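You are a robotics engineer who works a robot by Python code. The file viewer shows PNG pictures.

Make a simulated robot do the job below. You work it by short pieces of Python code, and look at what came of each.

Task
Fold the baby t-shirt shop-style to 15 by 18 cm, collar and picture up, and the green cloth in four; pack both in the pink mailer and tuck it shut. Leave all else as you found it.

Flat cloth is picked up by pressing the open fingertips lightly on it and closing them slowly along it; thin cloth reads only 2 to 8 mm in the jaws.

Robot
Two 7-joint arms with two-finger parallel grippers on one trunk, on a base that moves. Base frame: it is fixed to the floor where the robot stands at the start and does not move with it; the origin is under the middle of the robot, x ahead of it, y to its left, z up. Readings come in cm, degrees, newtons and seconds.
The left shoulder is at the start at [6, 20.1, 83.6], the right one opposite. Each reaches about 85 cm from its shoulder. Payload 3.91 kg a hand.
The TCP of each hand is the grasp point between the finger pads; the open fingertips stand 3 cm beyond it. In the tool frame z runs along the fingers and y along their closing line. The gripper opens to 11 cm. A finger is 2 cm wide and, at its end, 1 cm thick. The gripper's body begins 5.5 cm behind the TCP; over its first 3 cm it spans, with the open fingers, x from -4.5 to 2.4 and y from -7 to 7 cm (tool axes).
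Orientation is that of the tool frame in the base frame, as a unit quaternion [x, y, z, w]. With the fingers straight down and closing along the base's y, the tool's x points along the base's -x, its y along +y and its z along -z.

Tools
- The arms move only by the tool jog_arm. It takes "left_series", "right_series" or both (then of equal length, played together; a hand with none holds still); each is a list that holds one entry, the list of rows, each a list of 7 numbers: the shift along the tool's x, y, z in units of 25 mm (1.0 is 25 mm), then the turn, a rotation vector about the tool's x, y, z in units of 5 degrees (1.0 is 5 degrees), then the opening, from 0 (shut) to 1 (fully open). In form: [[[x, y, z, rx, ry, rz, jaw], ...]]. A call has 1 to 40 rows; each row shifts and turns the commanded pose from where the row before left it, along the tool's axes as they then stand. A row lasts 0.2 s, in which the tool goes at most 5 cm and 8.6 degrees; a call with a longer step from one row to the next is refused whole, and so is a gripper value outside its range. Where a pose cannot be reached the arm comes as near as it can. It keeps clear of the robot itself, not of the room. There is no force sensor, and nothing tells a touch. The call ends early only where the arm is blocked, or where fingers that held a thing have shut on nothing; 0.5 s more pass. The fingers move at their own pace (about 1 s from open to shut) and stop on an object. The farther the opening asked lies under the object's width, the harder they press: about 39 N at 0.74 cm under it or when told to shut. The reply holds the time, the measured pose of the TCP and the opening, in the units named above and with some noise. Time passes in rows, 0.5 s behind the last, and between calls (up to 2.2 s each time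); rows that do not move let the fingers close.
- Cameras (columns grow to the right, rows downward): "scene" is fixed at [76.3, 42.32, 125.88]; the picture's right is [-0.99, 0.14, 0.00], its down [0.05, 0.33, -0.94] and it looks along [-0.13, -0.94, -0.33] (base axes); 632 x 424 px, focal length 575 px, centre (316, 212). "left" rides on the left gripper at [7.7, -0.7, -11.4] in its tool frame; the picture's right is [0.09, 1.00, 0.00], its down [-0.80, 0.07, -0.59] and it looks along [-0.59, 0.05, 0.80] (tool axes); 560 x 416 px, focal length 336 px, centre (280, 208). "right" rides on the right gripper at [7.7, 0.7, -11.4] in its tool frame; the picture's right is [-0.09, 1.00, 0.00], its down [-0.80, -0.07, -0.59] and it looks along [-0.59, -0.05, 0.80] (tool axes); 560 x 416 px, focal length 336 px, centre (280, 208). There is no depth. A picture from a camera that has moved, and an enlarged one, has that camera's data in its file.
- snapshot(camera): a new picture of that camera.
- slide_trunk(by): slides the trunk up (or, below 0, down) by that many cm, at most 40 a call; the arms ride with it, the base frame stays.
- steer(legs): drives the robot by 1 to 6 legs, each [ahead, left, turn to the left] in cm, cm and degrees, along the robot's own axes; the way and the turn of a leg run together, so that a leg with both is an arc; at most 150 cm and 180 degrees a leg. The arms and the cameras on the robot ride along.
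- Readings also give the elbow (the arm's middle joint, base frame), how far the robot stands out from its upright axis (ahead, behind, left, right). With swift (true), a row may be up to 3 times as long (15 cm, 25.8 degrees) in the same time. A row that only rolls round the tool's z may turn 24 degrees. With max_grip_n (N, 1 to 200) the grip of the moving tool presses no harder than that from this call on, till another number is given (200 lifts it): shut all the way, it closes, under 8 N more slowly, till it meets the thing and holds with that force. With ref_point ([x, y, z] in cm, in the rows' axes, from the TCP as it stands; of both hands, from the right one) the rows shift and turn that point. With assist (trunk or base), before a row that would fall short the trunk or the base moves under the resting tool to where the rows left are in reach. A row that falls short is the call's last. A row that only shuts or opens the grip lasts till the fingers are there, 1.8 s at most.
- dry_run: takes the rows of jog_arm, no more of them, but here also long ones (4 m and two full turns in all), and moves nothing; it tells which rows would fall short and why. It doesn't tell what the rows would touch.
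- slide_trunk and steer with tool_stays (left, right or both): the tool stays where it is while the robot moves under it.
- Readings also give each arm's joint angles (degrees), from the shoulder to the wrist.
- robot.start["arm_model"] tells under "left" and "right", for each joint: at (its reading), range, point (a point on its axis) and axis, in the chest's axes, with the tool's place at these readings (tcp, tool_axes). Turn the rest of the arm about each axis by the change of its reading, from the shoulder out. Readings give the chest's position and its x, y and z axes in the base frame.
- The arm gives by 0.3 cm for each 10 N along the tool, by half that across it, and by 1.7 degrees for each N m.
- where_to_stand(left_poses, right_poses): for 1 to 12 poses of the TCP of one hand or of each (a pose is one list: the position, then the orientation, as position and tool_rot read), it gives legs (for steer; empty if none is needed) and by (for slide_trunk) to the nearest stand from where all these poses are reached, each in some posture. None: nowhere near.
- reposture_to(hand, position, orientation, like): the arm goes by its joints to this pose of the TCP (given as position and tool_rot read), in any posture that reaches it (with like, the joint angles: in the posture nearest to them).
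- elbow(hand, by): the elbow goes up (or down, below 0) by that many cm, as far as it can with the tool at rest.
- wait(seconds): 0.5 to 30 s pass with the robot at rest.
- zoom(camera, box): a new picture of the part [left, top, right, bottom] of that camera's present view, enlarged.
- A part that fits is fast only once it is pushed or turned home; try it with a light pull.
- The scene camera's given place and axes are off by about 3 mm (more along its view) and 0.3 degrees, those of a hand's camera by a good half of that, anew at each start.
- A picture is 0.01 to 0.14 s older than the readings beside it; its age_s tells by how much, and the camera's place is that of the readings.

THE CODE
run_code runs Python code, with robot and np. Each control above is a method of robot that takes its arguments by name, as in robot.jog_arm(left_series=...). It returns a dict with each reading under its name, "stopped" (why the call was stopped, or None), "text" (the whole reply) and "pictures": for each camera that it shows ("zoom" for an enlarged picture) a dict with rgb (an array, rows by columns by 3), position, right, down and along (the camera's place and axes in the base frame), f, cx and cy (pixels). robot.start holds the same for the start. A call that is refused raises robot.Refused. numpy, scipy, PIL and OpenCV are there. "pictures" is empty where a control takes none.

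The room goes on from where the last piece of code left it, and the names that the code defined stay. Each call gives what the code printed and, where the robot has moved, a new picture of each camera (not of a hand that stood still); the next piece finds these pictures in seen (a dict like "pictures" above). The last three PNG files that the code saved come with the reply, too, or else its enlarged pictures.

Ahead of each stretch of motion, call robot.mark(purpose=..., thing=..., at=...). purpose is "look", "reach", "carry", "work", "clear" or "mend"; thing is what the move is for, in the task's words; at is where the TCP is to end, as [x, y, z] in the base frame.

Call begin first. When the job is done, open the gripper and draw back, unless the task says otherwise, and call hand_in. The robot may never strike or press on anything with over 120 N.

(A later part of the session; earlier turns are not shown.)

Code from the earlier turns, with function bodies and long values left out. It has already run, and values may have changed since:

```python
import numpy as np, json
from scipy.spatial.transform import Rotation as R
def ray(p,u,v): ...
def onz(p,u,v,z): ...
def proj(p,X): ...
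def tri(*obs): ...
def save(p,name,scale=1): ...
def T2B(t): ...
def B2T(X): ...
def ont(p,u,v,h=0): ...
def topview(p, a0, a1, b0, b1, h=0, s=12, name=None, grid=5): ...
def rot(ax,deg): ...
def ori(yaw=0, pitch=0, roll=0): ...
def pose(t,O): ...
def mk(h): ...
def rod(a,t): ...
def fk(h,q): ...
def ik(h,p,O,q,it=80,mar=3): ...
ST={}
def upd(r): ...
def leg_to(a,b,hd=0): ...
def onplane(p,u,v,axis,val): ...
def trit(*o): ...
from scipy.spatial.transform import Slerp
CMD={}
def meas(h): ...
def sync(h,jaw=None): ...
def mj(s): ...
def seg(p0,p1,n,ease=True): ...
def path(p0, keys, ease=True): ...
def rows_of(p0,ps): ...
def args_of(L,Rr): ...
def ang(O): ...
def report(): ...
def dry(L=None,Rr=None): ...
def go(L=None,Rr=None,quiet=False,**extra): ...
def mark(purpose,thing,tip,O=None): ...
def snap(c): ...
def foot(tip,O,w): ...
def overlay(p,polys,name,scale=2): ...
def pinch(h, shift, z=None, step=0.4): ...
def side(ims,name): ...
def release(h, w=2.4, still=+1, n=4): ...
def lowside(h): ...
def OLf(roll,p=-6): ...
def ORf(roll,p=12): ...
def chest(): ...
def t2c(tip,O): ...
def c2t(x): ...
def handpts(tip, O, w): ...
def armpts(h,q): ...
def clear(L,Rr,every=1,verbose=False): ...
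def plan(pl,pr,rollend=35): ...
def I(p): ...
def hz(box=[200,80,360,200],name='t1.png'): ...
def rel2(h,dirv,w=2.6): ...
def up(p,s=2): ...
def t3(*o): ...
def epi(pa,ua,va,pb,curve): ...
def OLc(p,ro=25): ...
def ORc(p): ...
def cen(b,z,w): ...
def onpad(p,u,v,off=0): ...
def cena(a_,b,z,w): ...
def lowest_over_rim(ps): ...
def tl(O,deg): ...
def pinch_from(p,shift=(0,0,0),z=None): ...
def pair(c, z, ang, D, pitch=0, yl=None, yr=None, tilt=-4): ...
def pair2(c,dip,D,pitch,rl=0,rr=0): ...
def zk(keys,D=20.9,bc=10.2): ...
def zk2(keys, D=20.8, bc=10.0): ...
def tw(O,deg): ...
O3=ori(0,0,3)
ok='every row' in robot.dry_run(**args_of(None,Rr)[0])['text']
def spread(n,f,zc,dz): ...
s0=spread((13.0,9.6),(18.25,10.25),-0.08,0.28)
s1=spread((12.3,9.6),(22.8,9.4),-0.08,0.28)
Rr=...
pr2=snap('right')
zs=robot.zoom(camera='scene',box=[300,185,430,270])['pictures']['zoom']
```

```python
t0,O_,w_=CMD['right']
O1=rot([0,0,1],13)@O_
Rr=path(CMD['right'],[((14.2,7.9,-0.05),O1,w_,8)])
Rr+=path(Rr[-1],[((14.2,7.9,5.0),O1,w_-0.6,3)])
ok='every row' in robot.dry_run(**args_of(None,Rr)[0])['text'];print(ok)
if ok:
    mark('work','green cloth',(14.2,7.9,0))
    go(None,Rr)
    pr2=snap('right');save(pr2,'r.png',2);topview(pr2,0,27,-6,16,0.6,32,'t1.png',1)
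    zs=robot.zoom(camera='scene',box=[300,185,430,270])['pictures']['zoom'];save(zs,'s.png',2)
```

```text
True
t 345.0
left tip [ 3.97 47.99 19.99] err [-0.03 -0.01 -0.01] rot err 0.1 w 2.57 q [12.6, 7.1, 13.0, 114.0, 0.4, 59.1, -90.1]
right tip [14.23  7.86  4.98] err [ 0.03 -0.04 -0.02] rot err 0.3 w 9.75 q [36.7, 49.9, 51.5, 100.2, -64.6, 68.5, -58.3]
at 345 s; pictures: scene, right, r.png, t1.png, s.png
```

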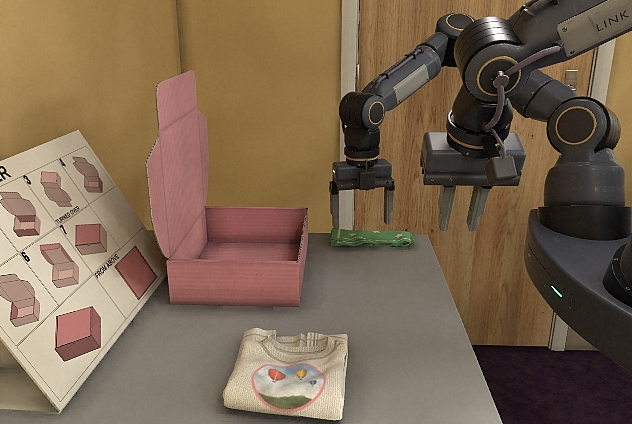

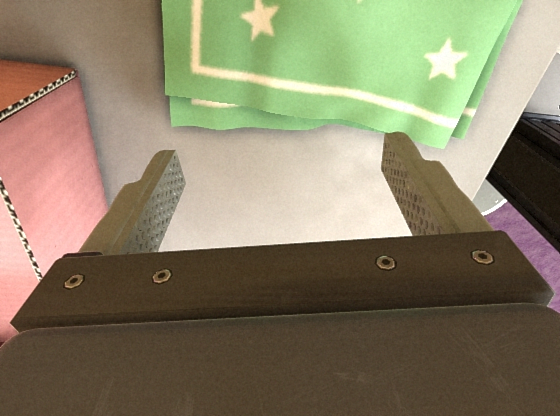

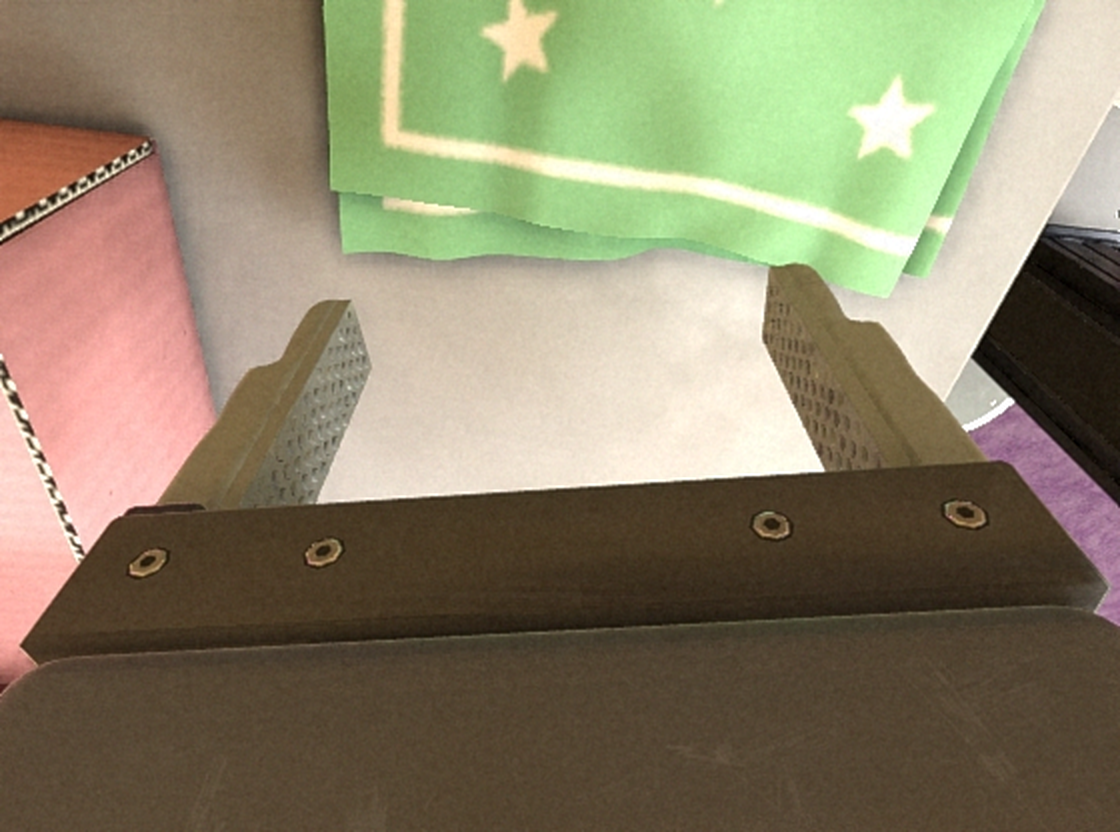

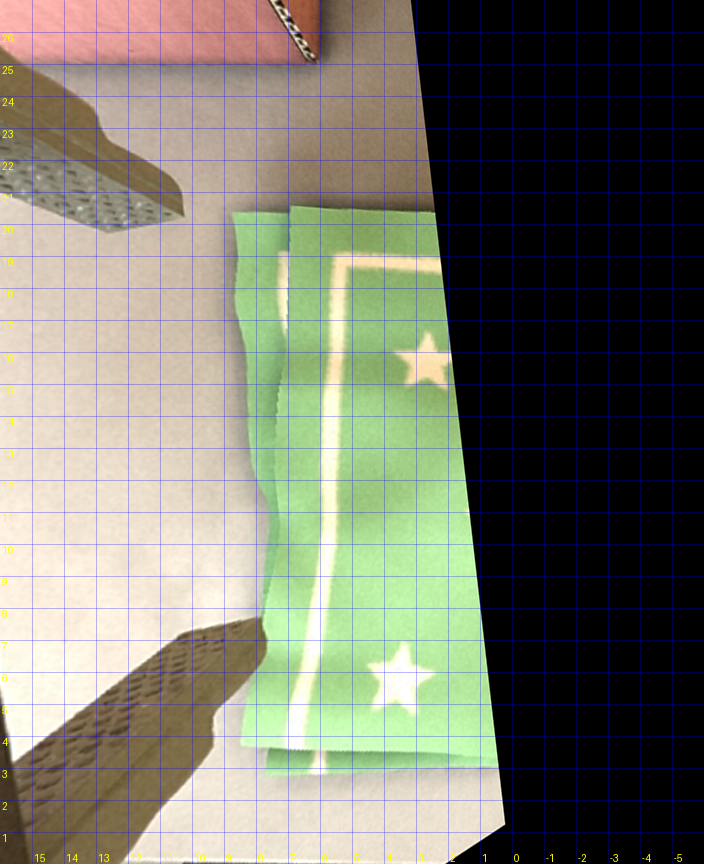

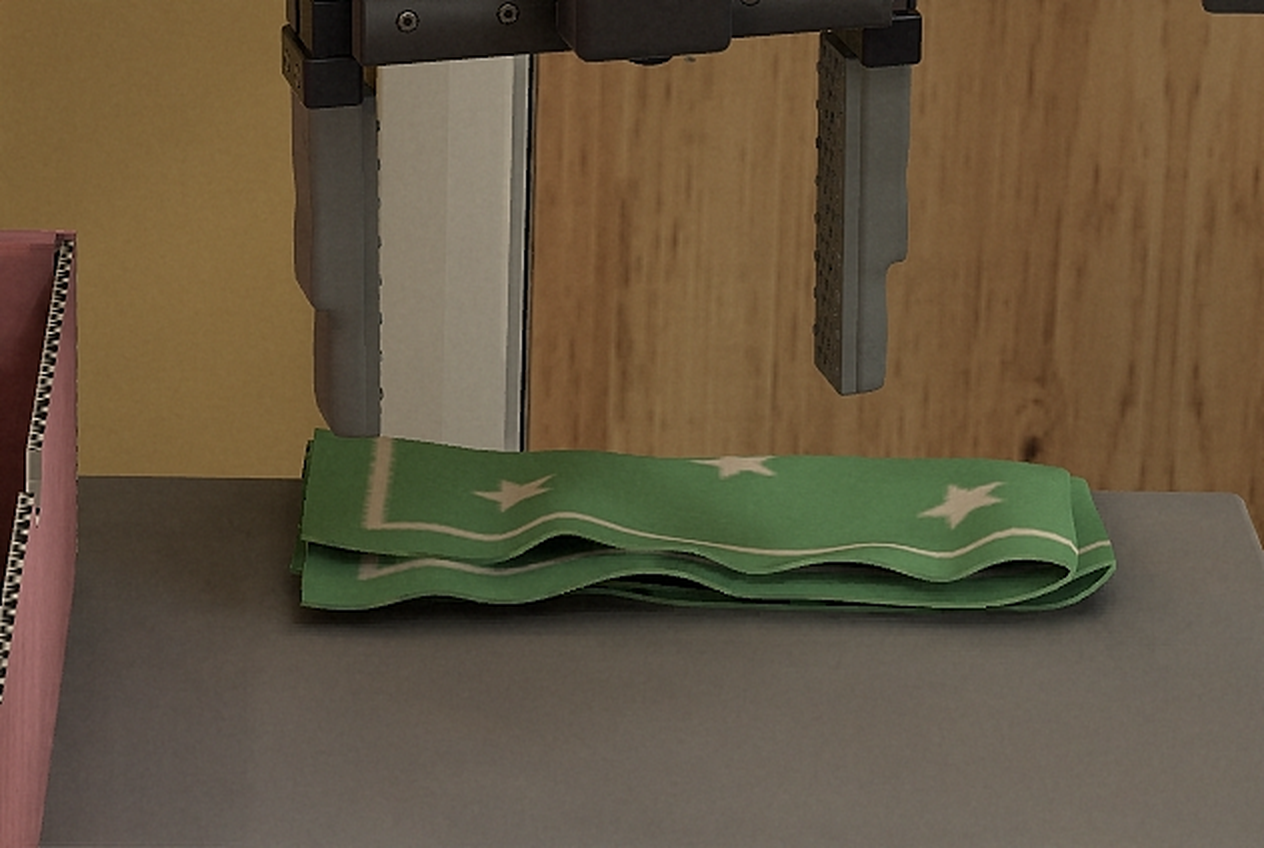

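```python
OS=ori(0,0,80)
Rr=path(CMD['right'],[((13.6,2,7.5),ori(75,0,14),8,5),((12.4,-7.5,6),ori(32,0,48),7,7),((11.7,-8.2,-0.3),OS,6.5,7)])
dry(None,Rr);clear(None,Rr,4)
ok='every row' in robot.dry_run(**args_of(None,Rr)[0])['text'];print(ok)
if ok:
    mark('reach','green cloth',(11.7,-0.7,0.7),OS)
    go(None,Rr)
    pr=snap('right');save(pr,'r.png',2)
```

```text
right_series 19 rows; max step 2.0 cm 7.8 deg
every row is in reach
arm gap [28.7 28.7 28.7 28.7 28.7] q [ 12.   7.  13. 114.   0.  59. -90.] [ 66.  83.  51.  42.  -5. 106. -34.]
True
t 349.7
left tip [ 3.97 47.92 20.  ] err [-0.03 -0.08 -0.  ] rot err 0.1 w 2.57 q [12.5, 7.0, 13.1, 113.8, 0.5, 59.5, -89.9]
right tip [11.73 -8.26 -0.33] err [ 0.03 -0.06 -0.03] rot err 0.3 w 6.47 q [66.5, 82.3, 50.8, 43.3, -4.9, 105.1, -33.9]
at 350 s; pictures: scene, right, r.png
```

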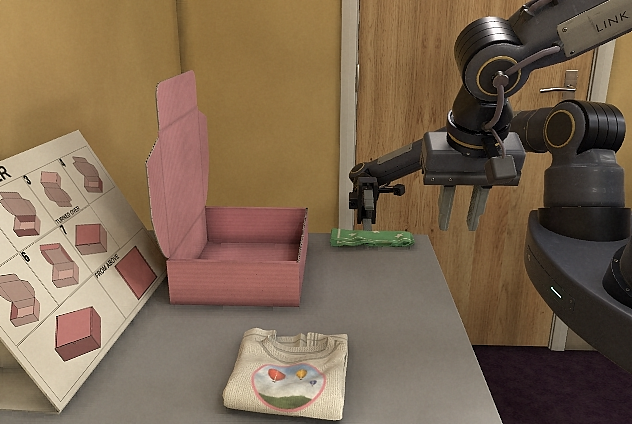

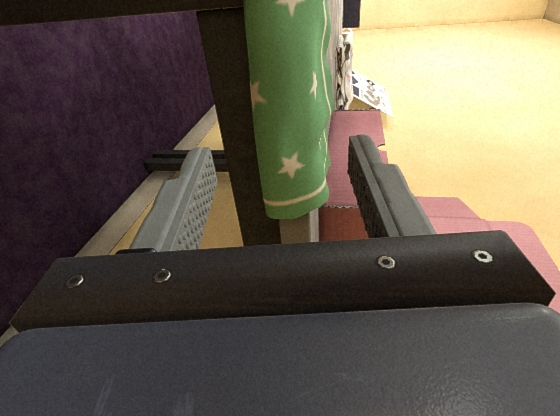

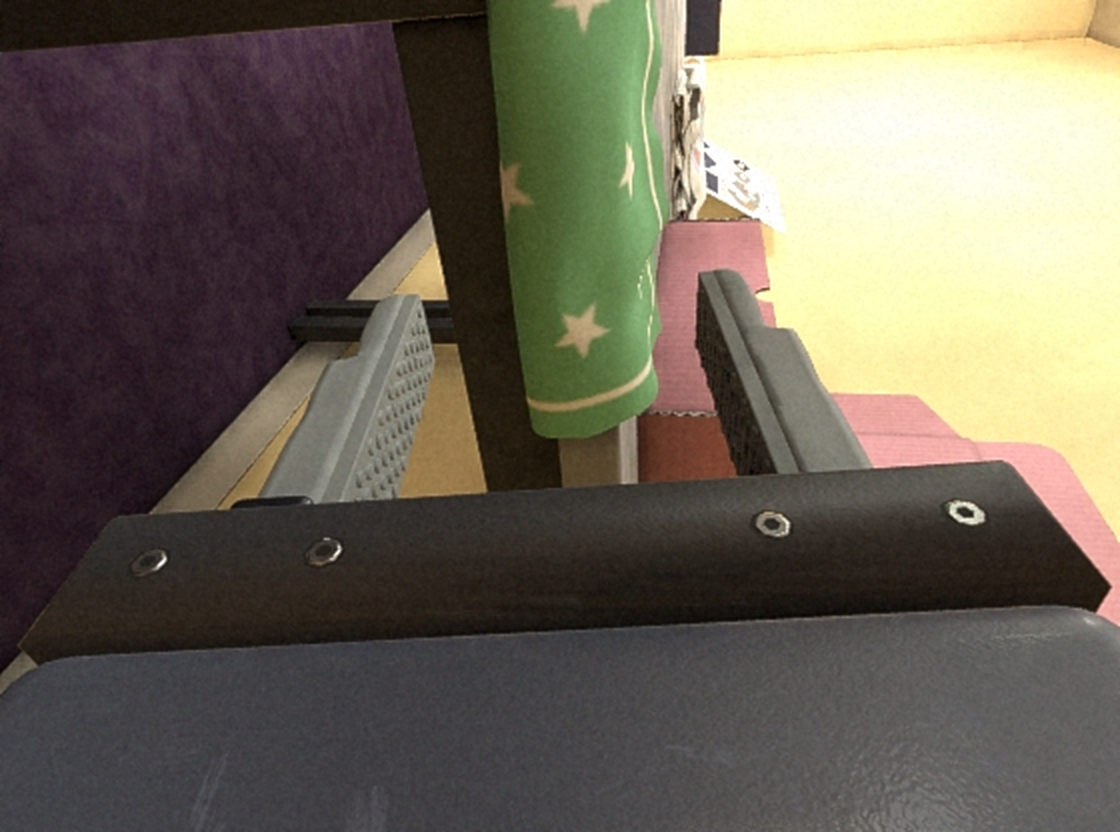

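```python
for b in(-1.2,-2.0,-2.8):
    print(b,[onplane(pr,u/2,v/2,1,b) for u,v in((487,10),(498,140),(508,250),(532,430))])
print('far end',[onplane(pr,u/2,v/2,0,20.3) for u,v in((532,430),(560,438),(600,433),(635,420),(657,395))])
print('table edge',onplane(pr,637/2,470/2,1,-0.1),onplane(pr,561/2,470/2,1,-0.1))
print('top',[onplane(pr,u/2,v/2,1,4) for u,v in((660,50),(655,120),(667,220),(660,330))])
```

```text
-1.2 [array([ 5.88, -1.2 , -3.16]), array([ 9.34, -1.2 , -3.37]), array([12.95, -1.2 , -3.56]), array([20.81, -1.2 , -3.65])]
-2.0 [array([ 5.8 , -2.  , -2.93]), array([ 9.14, -2.  , -3.13]), array([12.61, -2.  , -3.32]), array([20.17, -2.  , -3.4 ])]
-2.8 [array([ 5.73, -2.8 , -2.71]), array([ 8.93, -2.8 , -2.9 ]), array([12.27, -2.8 , -3.07]), array([19.53, -2.8 , -3.16])]
far end [array([20.3 , -1.84, -3.45]), array([20.3 , -2.27, -2.23]), array([20.3 , -1.86, -0.71]), array([20.3 , -0.95,  0.58]), array([20.3 ,  0.81,  1.35])]
table edge [23.72 -0.1   0.52] [23.94 -0.1  -2.91]
top [array([7.98, 4.  , 1.31]), array([10.25,  4.  ,  1.12]), array([14.02,  4.  ,  1.57]), array([19.03,  4.  ,  1.29])]
at 350 s; pictures: none, as the robot has not moved
```

```python
def lowtip(a,b,z,roll,w):
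    O=ori(0,0,roll);return (np.array([a,b,z])+O[:,1]*w/2,O,w)
K=[((11.7,-4.6,-4.2,86,6.4),3),((11.7,-0.55,-4.0,92,6.4),4),((11.7,-0.6,-3.2,92,6.0),2),((11.7,-1.15,-2.5,92,5.4),2),((11.7,-1.7,-1.7,92,4.6),2),((11.7,-1.6,-0.5,90,3.6),2),((11.7,-1.3,0.1,88,3.0),2)]
Rr=path(CMD['right'],[(*lowtip(*k),n) for k,n in K])
dry(None,Rr)
ok='every row' in robot.dry_run(**args_of(None,Rr)[0])['text'];print(ok)
if ok:
    go(None,Rr)
    pr=snap('right');save(pr,'r.png',2)
    zs=robot.zoom(camera='scene',box=[310,190,430,270])['pictures']['zoom'];save(zs,'s.png',2)
```

```text
right_series 17 rows; max step 1.6 cm 2.0 deg
every row is in reach
True
t 353.4
left tip [ 3.97 47.93 20.  ] err [-0.03 -0.07 -0.  ] rot err 0.1 w 2.57 q [12.6, 7.3, 13.0, 114.1, 0.4, 58.9, -90.1]
right tip [11.74 -1.21  1.59] err [ 0.04  0.04 -0.01] rot err 0.2 w 2.96 q [69.3, 83.4, 53.9, 58.3, -1.5, 96.2, -31.6]
at 354 s; pictures: scene, right, r.png, s.png
```

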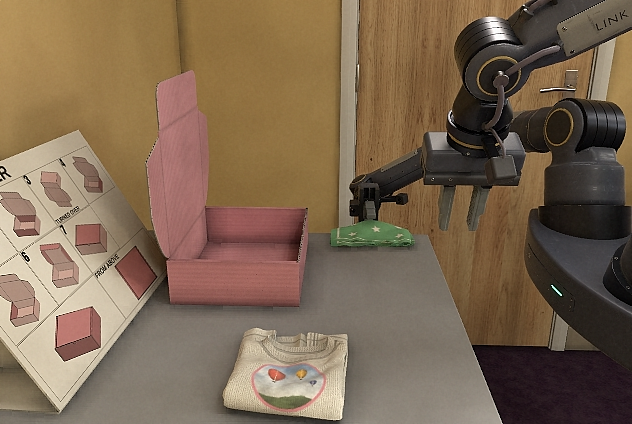

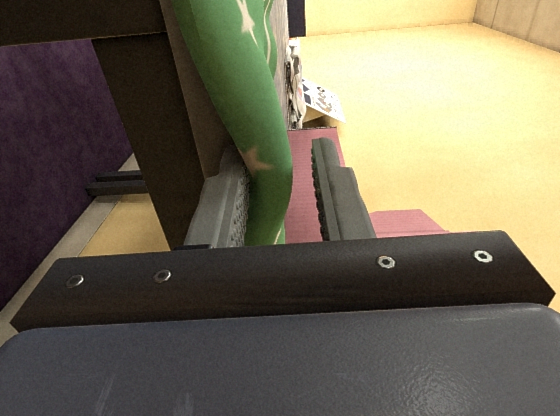

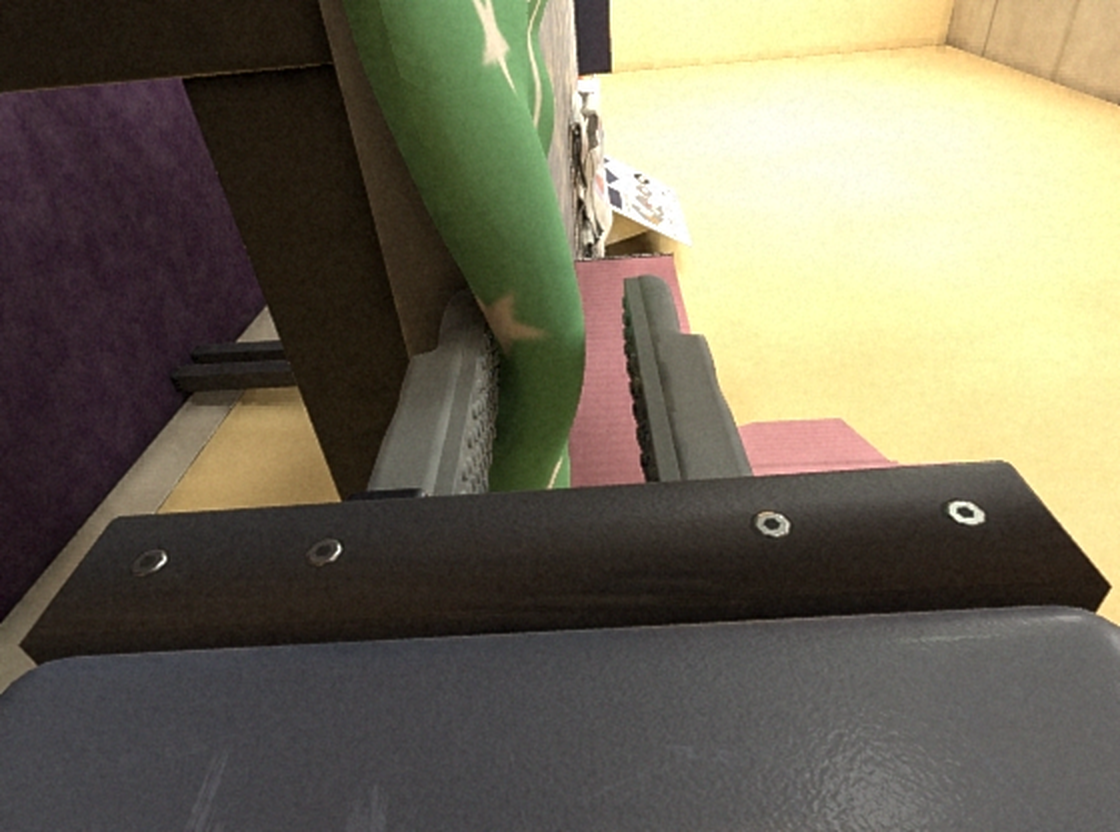

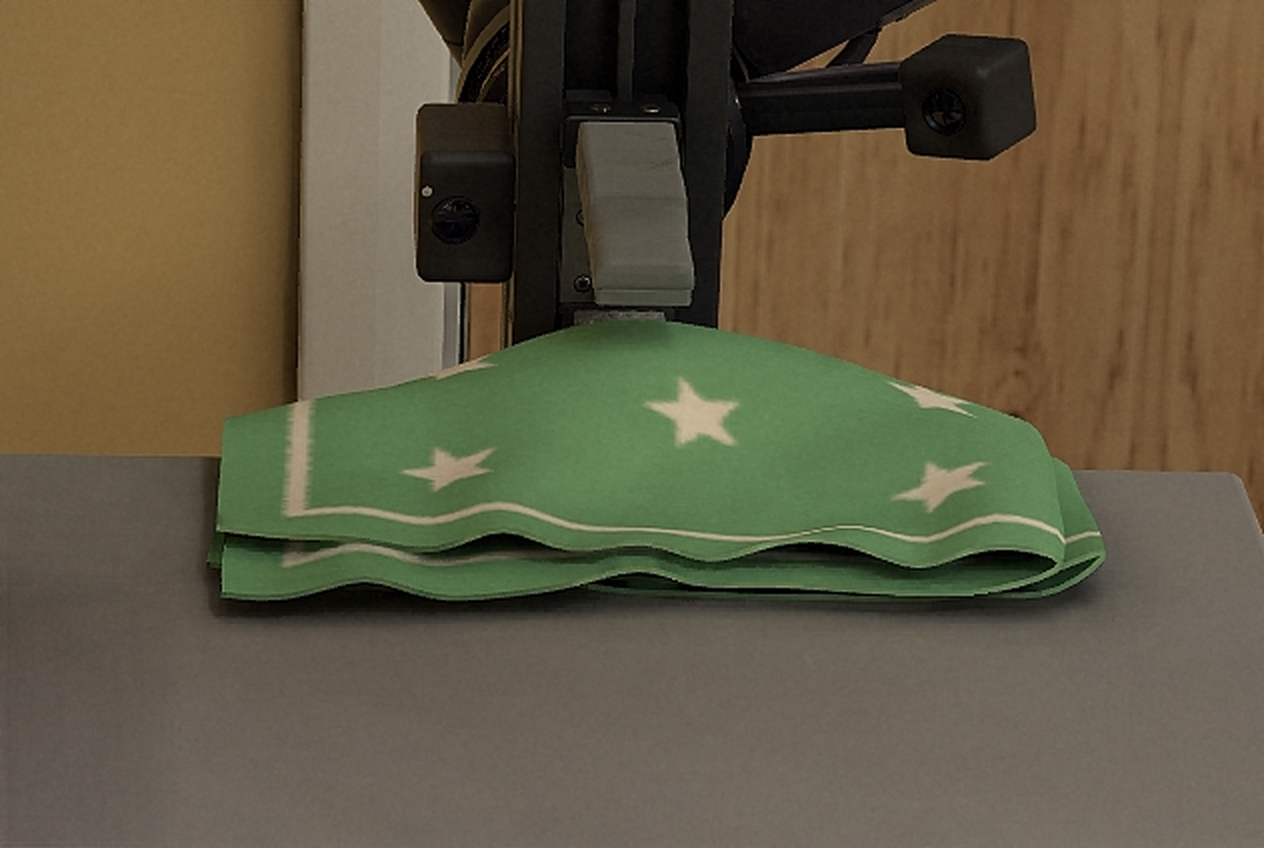

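```python
Rr=path(CMD['right'],[(*lowtip(11.7,-0.55,0.15,87,3.0),3)])
Rr+=path(Rr[-1],[((11.7,-0.55,0.75),ori(0,0,86),0,7)])
Rr+=[Rr[-1]]*2
Rr+=path(Rr[-1],[((11.7,0.0,3.0),ori(0,0,68),0,3),((11.7,1.6,6.2),ori(0,0,46),0,4)])
ok='every row' in robot.dry_run(**args_of(None,Rr)[0])['text'];print(ok)
if ok:
    go(None,Rr)
    pr=snap('right');save(pr,'r.png',2)
    zs=robot.zoom(camera='scene',box=[300,170,450,270])['pictures']['zoom'];save(zs,'s.png',2)
```

```text
True
t 357.9
left tip [ 3.98 47.93 19.99] err [-0.02 -0.07 -0.01] rot err 0.1 w 2.57 q [12.6, 7.2, 13.0, 114.0, 0.4, 59.0, -90.1]
right tip [11.8   1.64  6.24] err [0.1  0.04 0.04] rot err 0.4 w 1.13 q [64.6, 50.8, 50.4, 89.7, -14.7, 64.5, -15.4]
at 358 s; pictures: scene, right, r.png, s.png
```

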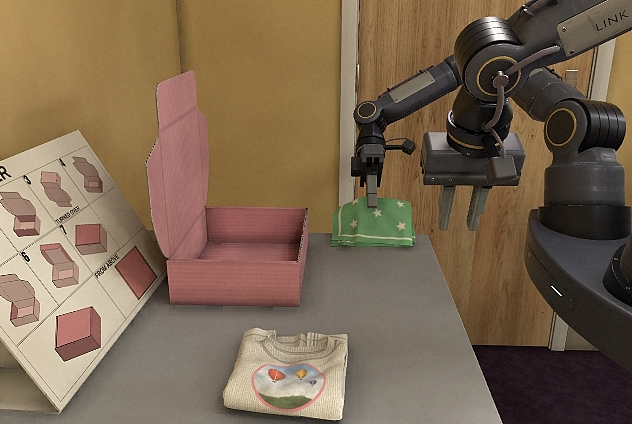

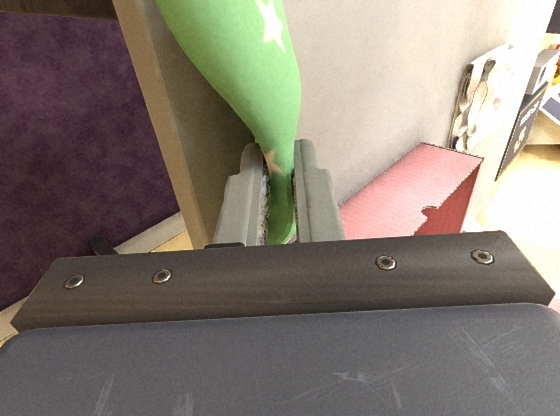

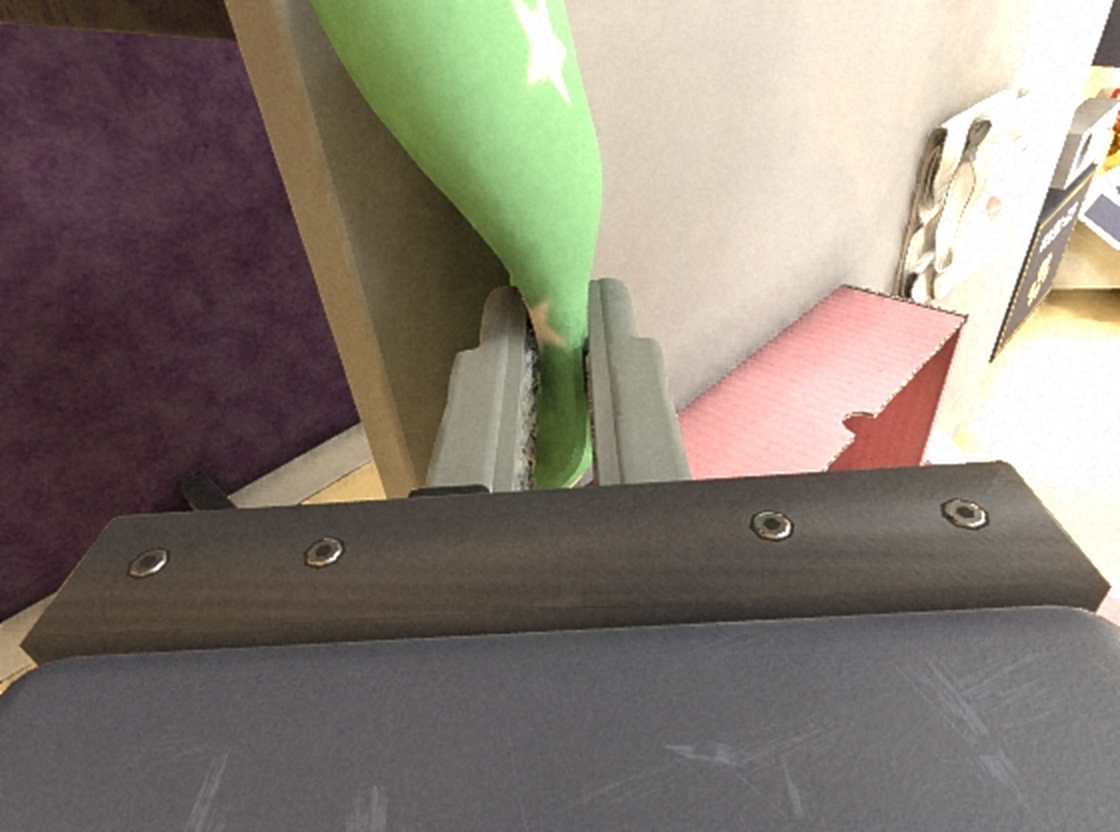

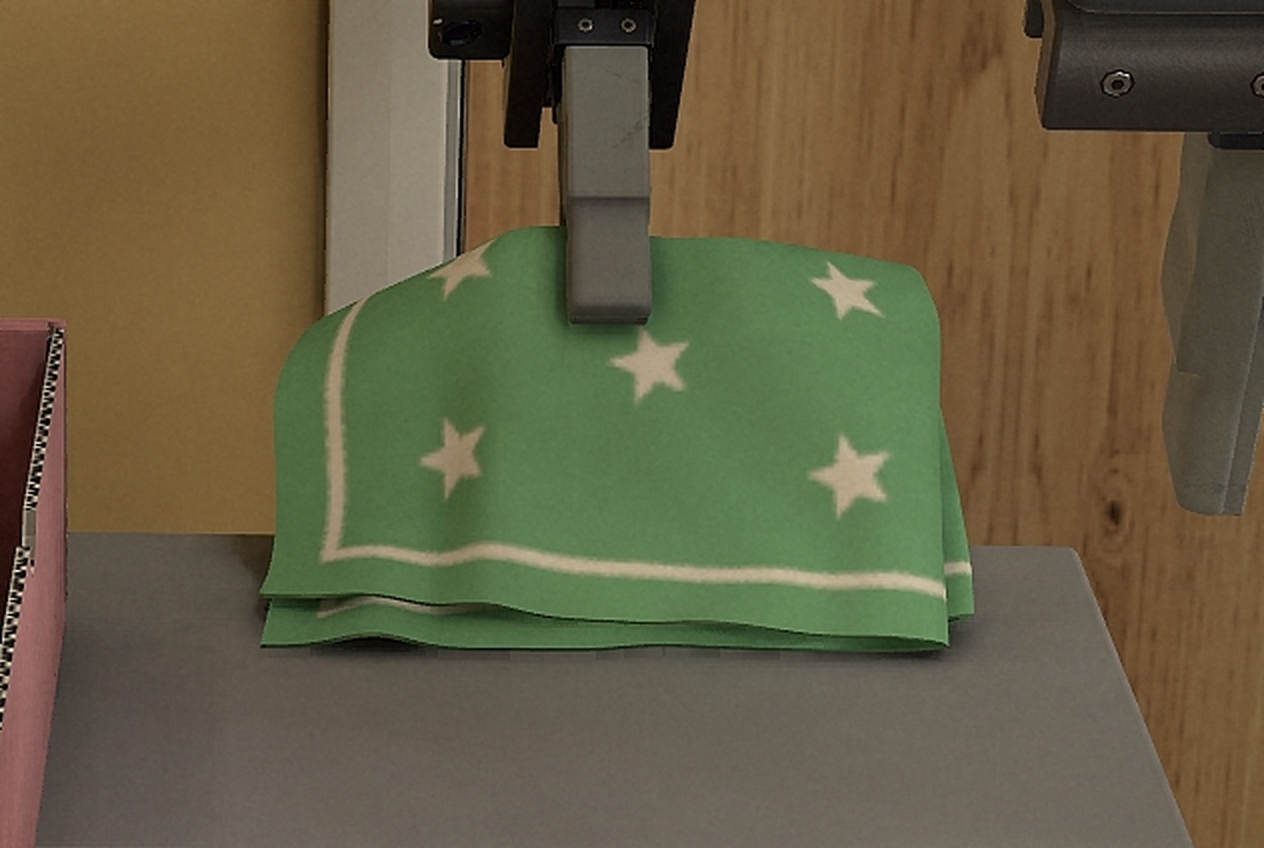

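```python
Rr=path(CMD['right'],[((11.7,3.2,8.4),ori(0,0,50),0,3),((11.7,4.6,10.6),ori(0,0,58),0,4)])
ok='every row' in robot.dry_run(**args_of(None,Rr)[0])['text'];print(ok)
if ok:
    mark('carry','green cloth',(36.4,19.5,1.6),ori(0,0,36))
    go(None,Rr)
    zs=robot.zoom(camera='scene',box=[300,160,450,260])['pictures']['zoom'];save(zs,'s.png',2)
    zl=robot.zoom(camera='left',box=[220,170,350,260])['pictures']['zoom'];save(zl,'l.png',2)
```

```text
True
t 359.6
left tip [ 3.98 47.94 19.99] err [-0.02 -0.06 -0.01] rot err 0.1 w 2.57 q [12.6, 7.2, 13.0, 114.0, 0.4, 59.0, -90.1]
right tip [11.85  4.64 10.61] err [0.15 0.04 0.01] rot err 0.3 w 1.13 q [67.0, 52.9, 55.4, 89.5, -6.0, 69.0, -16.9]
at 360 s; pictures: scene, right, s.png, l.png
```

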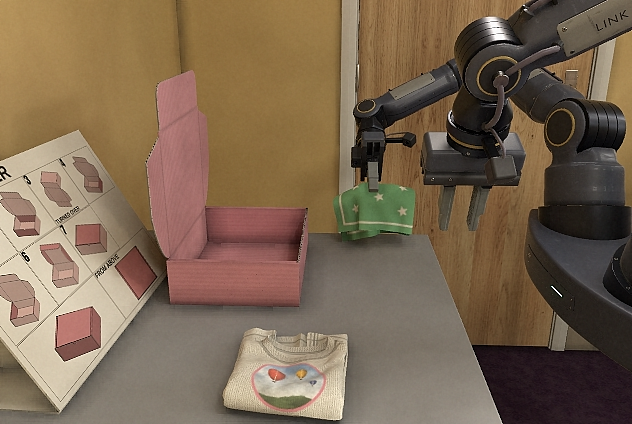

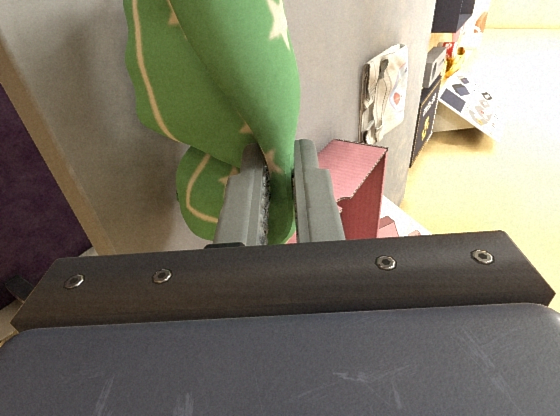

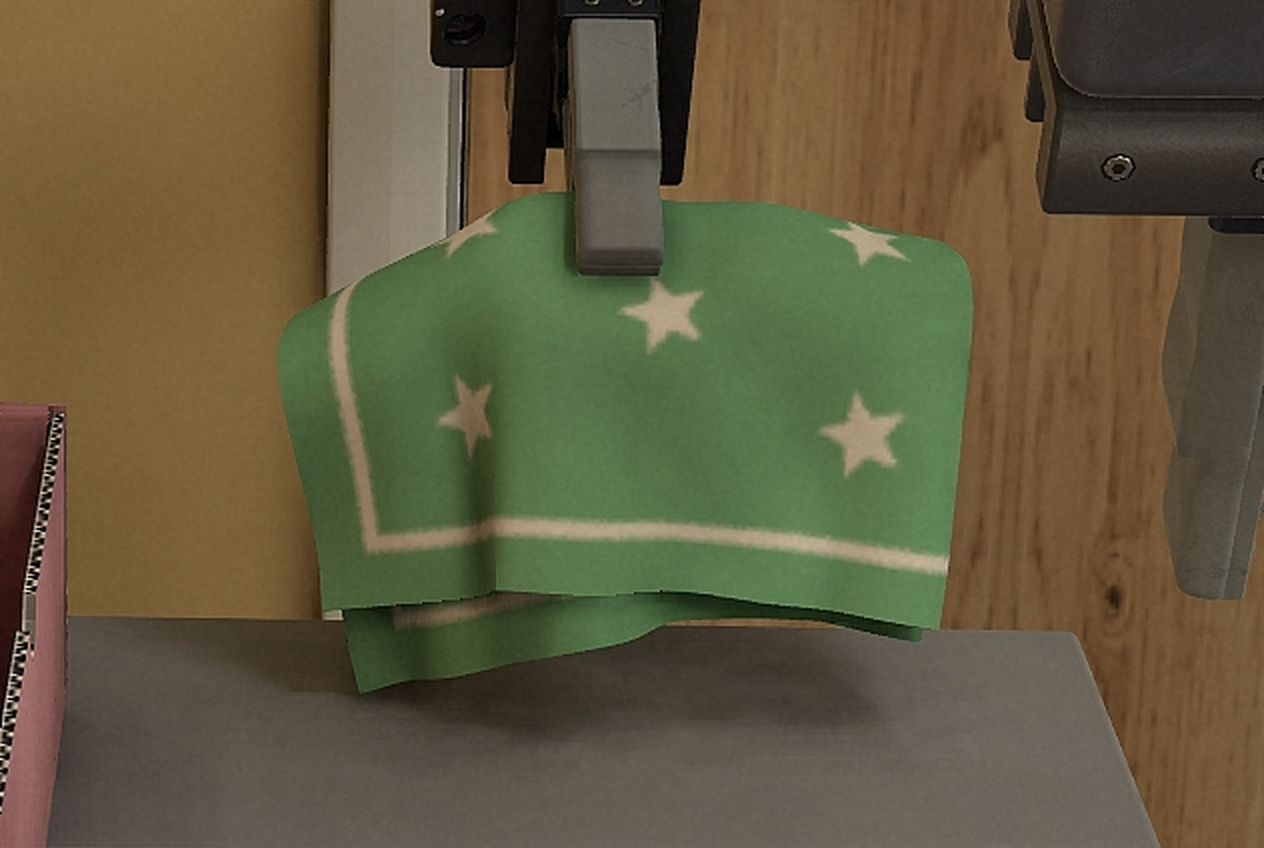

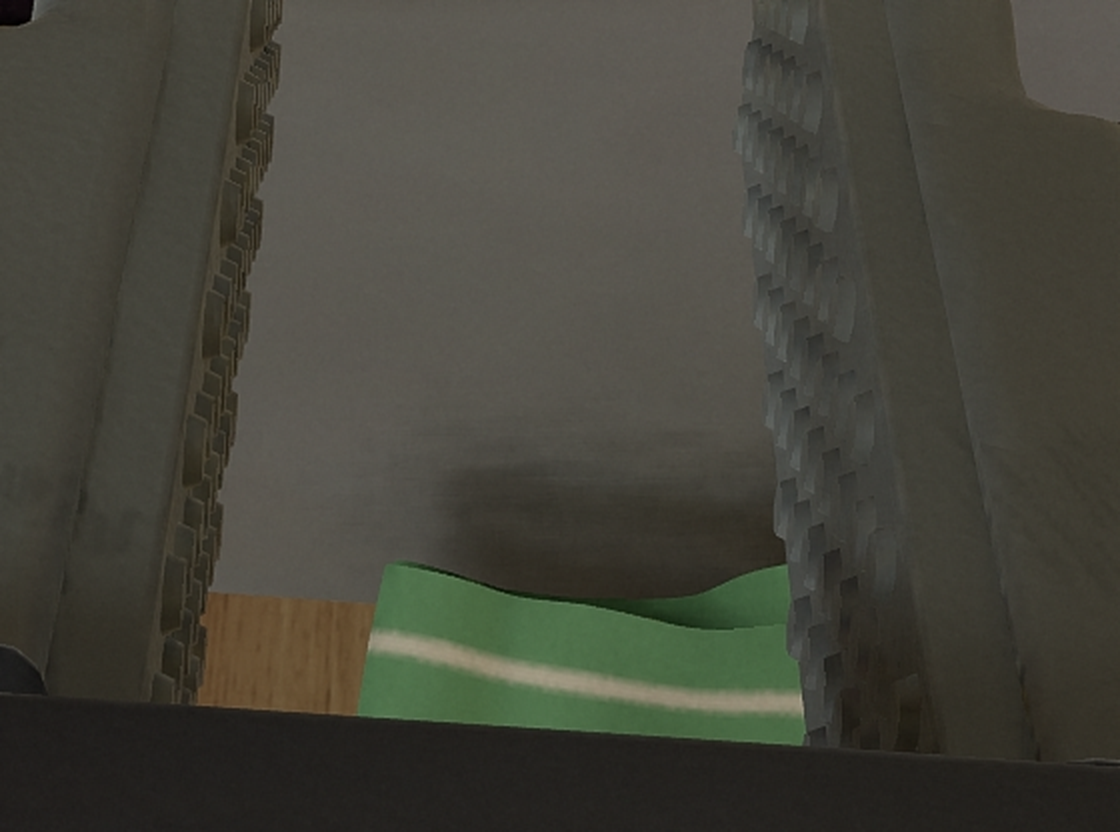

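```python
pr=snap('right')
for z in(0.8,1.5,2.5):print(z,[ont(pr,u,v,z) for u,v in((124,45),(135,105),(160,132),(178,185),(190,228))])
Rr=path(CMD['right'],[((14,9,16),ori(0,0,60),0,5),((17,16,20.5),ori(0,0,62),0,6)])
ok='every row' in robot.dry_run(**args_of(None,Rr)[0])['text'];print(ok)
if ok:
    go(None,Rr)
    leg=leg_to(-23,30.5,0);print(leg)
    r=upd(robot.steer(legs=[leg]));print(r['stopped']);sync('left');sync('right');report()
    x,y,h=ST['robot x, y, heading'];print(B2T([x,y,0]),h)
    zs=robot.zoom(camera='scene',box=[200,110,380,230])['pictures']['zoom'];save(zs,'s.png',2)
```

```text
0.8 [array([7.06, 5.08, 0.8 ]), array([10.16,  4.47,  0.8 ]), array([12.31,  5.53,  0.8 ]), array([16.41,  5.59,  0.8 ]), array([20.32,  5.41,  0.8 ])]
1.5 [array([6.94, 4.6 , 1.5 ]), array([9.93, 4.02, 1.5 ]), array([11.99,  5.04,  1.5 ]), array([15.93,  5.09,  1.5 ]), array([19.69,  4.92,  1.5 ])]
2.5 [array([6.78, 3.92, 2.5 ]), array([9.59, 3.37, 2.5 ]), array([11.54,  4.33,  2.5 ]), array([15.25,  4.38,  2.5 ]), array([18.79,  4.22,  2.5 ])]
True
t 363.7
left tip [ 3.97 47.96 19.99] err [-0.03 -0.04 -0.01] rot err 0.1 w 2.57 q [12.6, 7.1, 13.0, 113.9, 0.4, 59.2, -90.0]
right tip [17.13 16.01 20.44] err [ 0.13  0.01 -0.06] rot err 0.4 w 1.13 q [51.7, 48.9, 59.9, 88.4, 0.9, 63.4, -2.7]
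[10.10064386598363, 0.2778414170396815, -0.4999999999999991]
None
left tip [14.28 48.02 19.95] err [0. 0. 0.] rot err 0.0 w 2.57 q [12.6, 7.1, 13.0, 113.9, 0.4, 59.2, -90.0]
right tip [27.24 15.96 20.43] err [0. 0. 0.] rot err 0.0 w 1.13 q [51.7, 48.9, 59.9, 88.3, 0.9, 63.5, -2.7]
[-22.57  30.82 -80.  ] -10.3
at 366 s; pictures: scene, right, left, s.png
```

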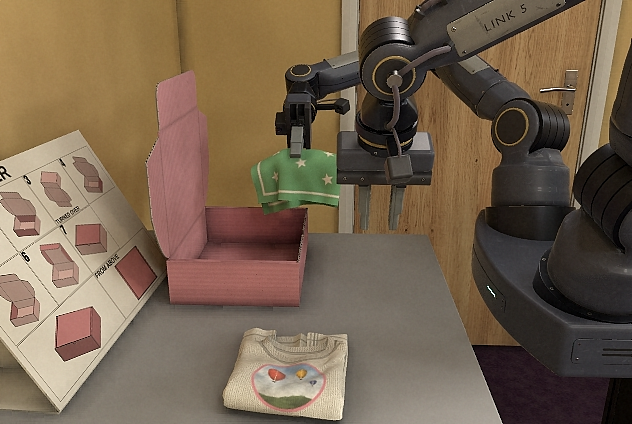

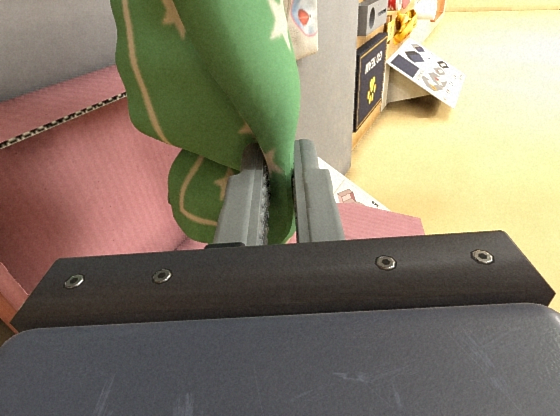

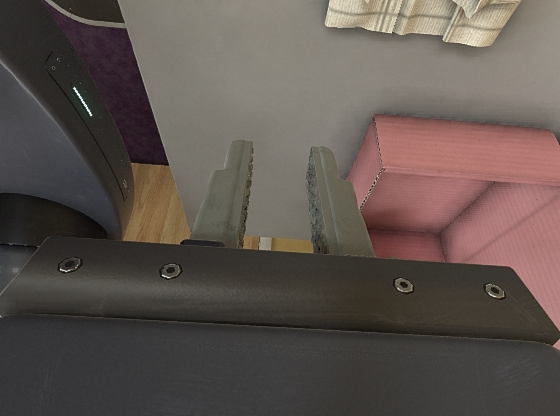

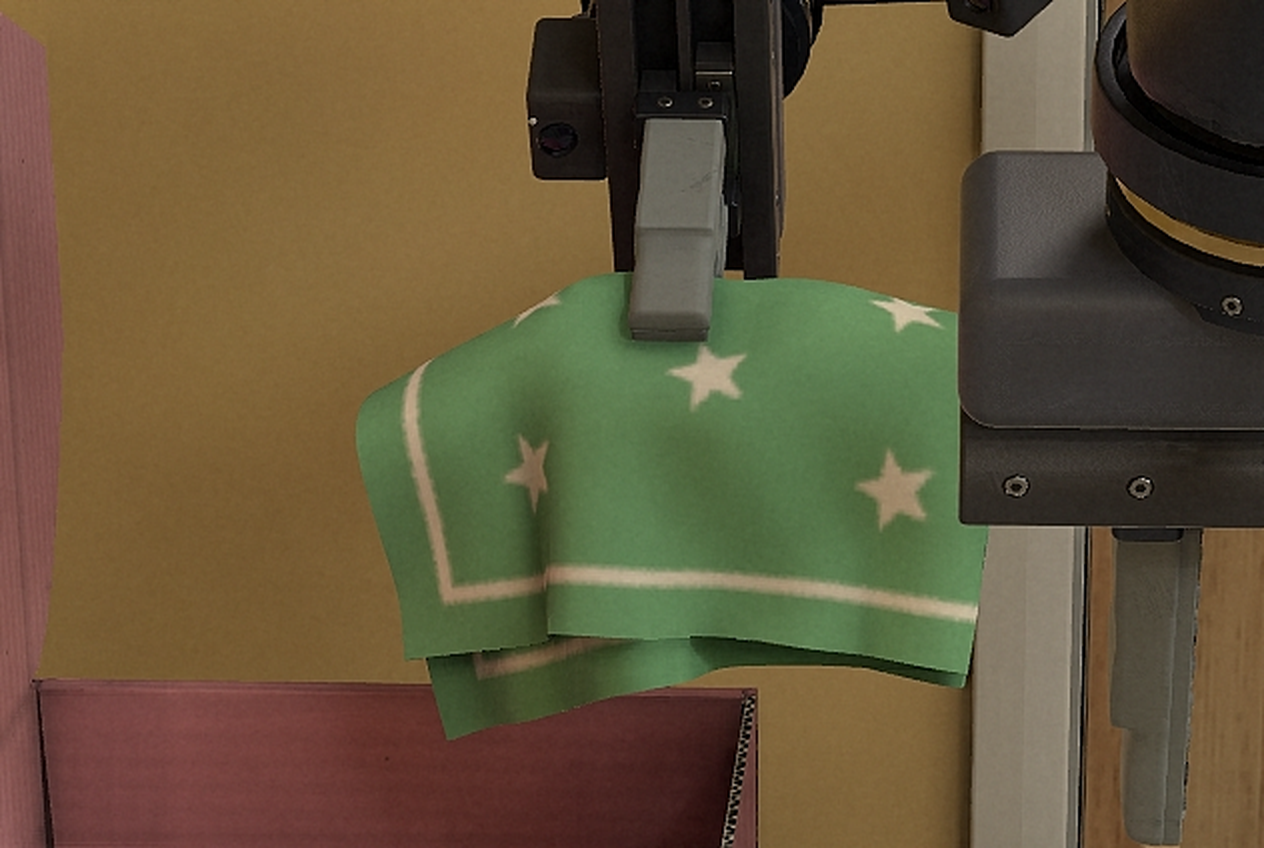

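```python
pl=snap('left');ps=snap('scene')
print('front-left base',ont(pl,376,115,0),'top',ont(pl,374,120,7.85))
zl=robot.zoom(camera='left',box=[330,90,560,260])['pictures']['zoom'];save(zl,'l.png',2)
BOX=dict(a0=25.5,a1=47.0,b0=6.0,b1=33.9,h=7.85)
def hand_cloud(t,O,w):
    P=[]
    def box(x,y,z):
        g=[np.linspace(l,u,max(2,int((u-l)/0.6)+1)) for l,u in(x,y,z)]
        G=np.stack(np.meshgrid(*g,indexing='ij'),-1);m=np.ones(G.shape[:3],bool);m[1:-1,1:-1,1:-1]=False;P.append(G[m])
    box((-2.3,2.4),(-5.8,5.8),(-14,-8.3));box((-4.5,-2.3),(-1.8,1.8),(-12.5,-8.2));box((-7,-3),(-3,3),(-20,-14));box((5.8,10),(-2.4,2.4),(-17.5,-13));box((2,6),(-1.5,1.5),(-18,-15))
    for s in(-1,1):
        for (y0,y1,z0,z1,xx) in((0,1,-2.6,0,1),(0,1.5,-7.3,-2.6,1.05),(0,1.7,-8.6,-7.3,1.2)):
            box((-xx,xx),tuple(sorted((s*(w/2+y0),s*(w/2+y1)))),(z0,z1))
    th=np.linspace(0,2*np.pi,24)
    for z,r in((-15,3.6),(-17,4.3),(-20,4.6),(-23.5,5.5),(-27,5.5)):P.append(np.c_[r*np.cos(th),r*np.sin(th),np.full(24,z)])
    return t+np.vstack(P)@O.T
def dbox(P,lo,hi):
    return np.linalg.norm(np.maximum(0,np.maximum(np.array(lo)-P,P-np.array(hi))),axis=1).min()
def boxgap(ps_,lid=True):
    B=BOX;W=[((B['a0'],B['b0'],0),(B['a1'],B['b0']+1,B['h'])),((B['a0'],B['b1']-1,0),(B['a1'],B['b1'],B['h'])),((B['a0'],B['b0'],0),(B['a0']+.4,B['b1'],B['h']))]
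    if lid:W.append(((B['a1']-.4,-1,0),(B['a1'],41,36)))
    return np.round([min(dbox(hand_cloud(*p),lo,hi) for lo,hi in W) for p in ps_],1)
K=[((34.5,24,19.8),62,5),((36.2,27.3,14),62,4),((36.2,29.0,9.8),62,3),((36.2,26,7.7),56,3),((36.2,22.6,5.2),47,3),((36.2,19.4,2.0),36,4)]
Rr=path(CMD['right'],[(p,ori(0,0,r),0,n) for p,r,n in K])
print(boxgap(Rr));dry(None,Rr);clear(None,Rr,4)
```

```text
front-left base [26.06 33.46  0.  ] top [22.89 39.86  7.85]
[11.4 10.2  8.2  6.3  5.1  4.5  3.9  3.5  3.4  3.4  3.4  3.4  3.4  3.4
  3.4  3.4  3.4  2.9  2.1  1.3  0.7  0.8]
right_series 22 rows; max step 2.9 cm 3.0 deg
every row is in reach
arm gap [28.7 28.5 27.9 28.4 28.7 28.7] q [ 12.   7.  13. 114.   0.  59. -90.] [ 25.  65.  35.  70. -19.  54.   4.]
at 367 s; pictures: scene, l.png
```

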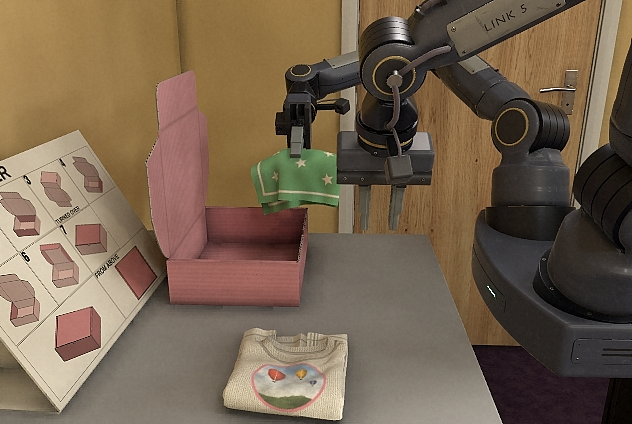

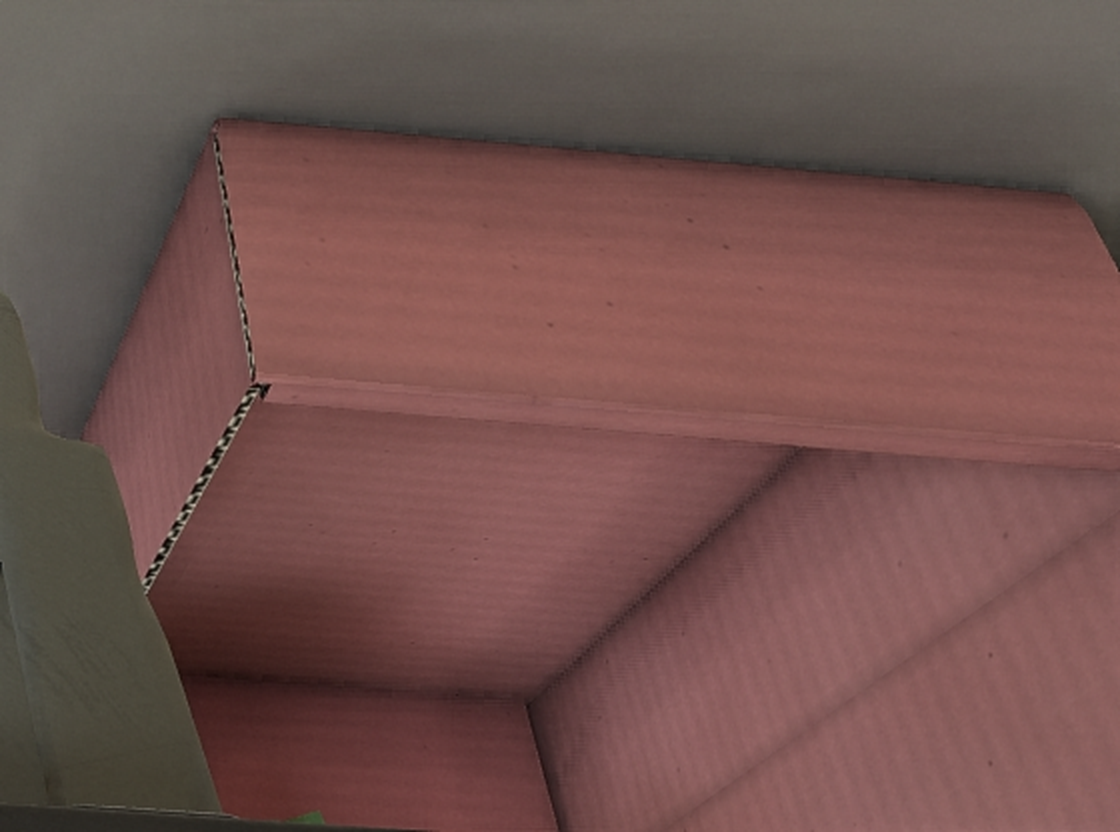

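```python
print('FL base',ont(zl,215/2,122/2,0),'FL top',ont(zl,255/2,382/2,7.85),'BL base',ont(zl,1072/2,195/2,0),'BR floor',ont(zl,527/2,703/2,0.3),'floor-right',ont(zl,200/2,675/2,0.3),'back floor',ont(zl,800/2,450/2,0.3),'left wall inner top',ont(zl,700/2,437/2,7.85),ont(zl,700/2,415/2,7.85))
```

```text
FL base [25.83 33.49  0.  ] FL top [25.87 33.34  7.85] BL base [47.49 33.44  0.  ] BR floor [46.86  6.19  0.3 ] floor-right [33.78  6.66  0.3 ] back floor [47.09 23.01  0.3 ] left wall inner top [36.29 32.6   7.85] [35.84 33.36  7.85]
at 367 s; pictures: none, as the robot has not moved
```

```python
BOX.update(a0=25.8,a1=47.45,b0=5.8,b1=33.5)
K=[((35,23.8,19.8),62,5),((36.6,27.0,14),62,4),((36.6,28.8,9.8),62,3),((36.6,25.8,7.7),56,3),((36.6,22.5,5.2),47,3),((36.6,19.4,2.1),36,4)]
Rr=path(CMD['right'],[(p,ori(0,0,r),0,n) for p,r,n in K])
print(boxgap(Rr[-6:]))
ok='every row' in robot.dry_run(**args_of(None,Rr)[0])['text'];print(ok)
if ok:
    go(None,Rr)
    pr=snap('right');save(pr,'r.png',2)
    zl=robot.zoom(camera='left',box=[330,110,560,280])['pictures']['zoom'];save(zl,'l.png',2)
    zs=robot.zoom(camera='scene',box=[150,180,330,300])['pictures']['zoom'];save(zs,'s.png',2)
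```

```text
[3.5 3.  2.2 1.4 0.9 1. ]
True
t 371.7
left tip [14.23 48.06 19.98] err [-0.05  0.03  0.03] rot err 0.1 w 2.57 q [12.6, 6.9, 13.0, 114.0, 0.5, 59.3, -90.0]
right tip [36.56 19.36  2.06] err [-0.04 -0.04 -0.04] rot err 0.2 w 1.13 q [24.1, 64.5, 34.3, 69.1, -18.3, 54.5, 3.8]
at 372 s; pictures: scene, right, r.png, l.png, s.png
```

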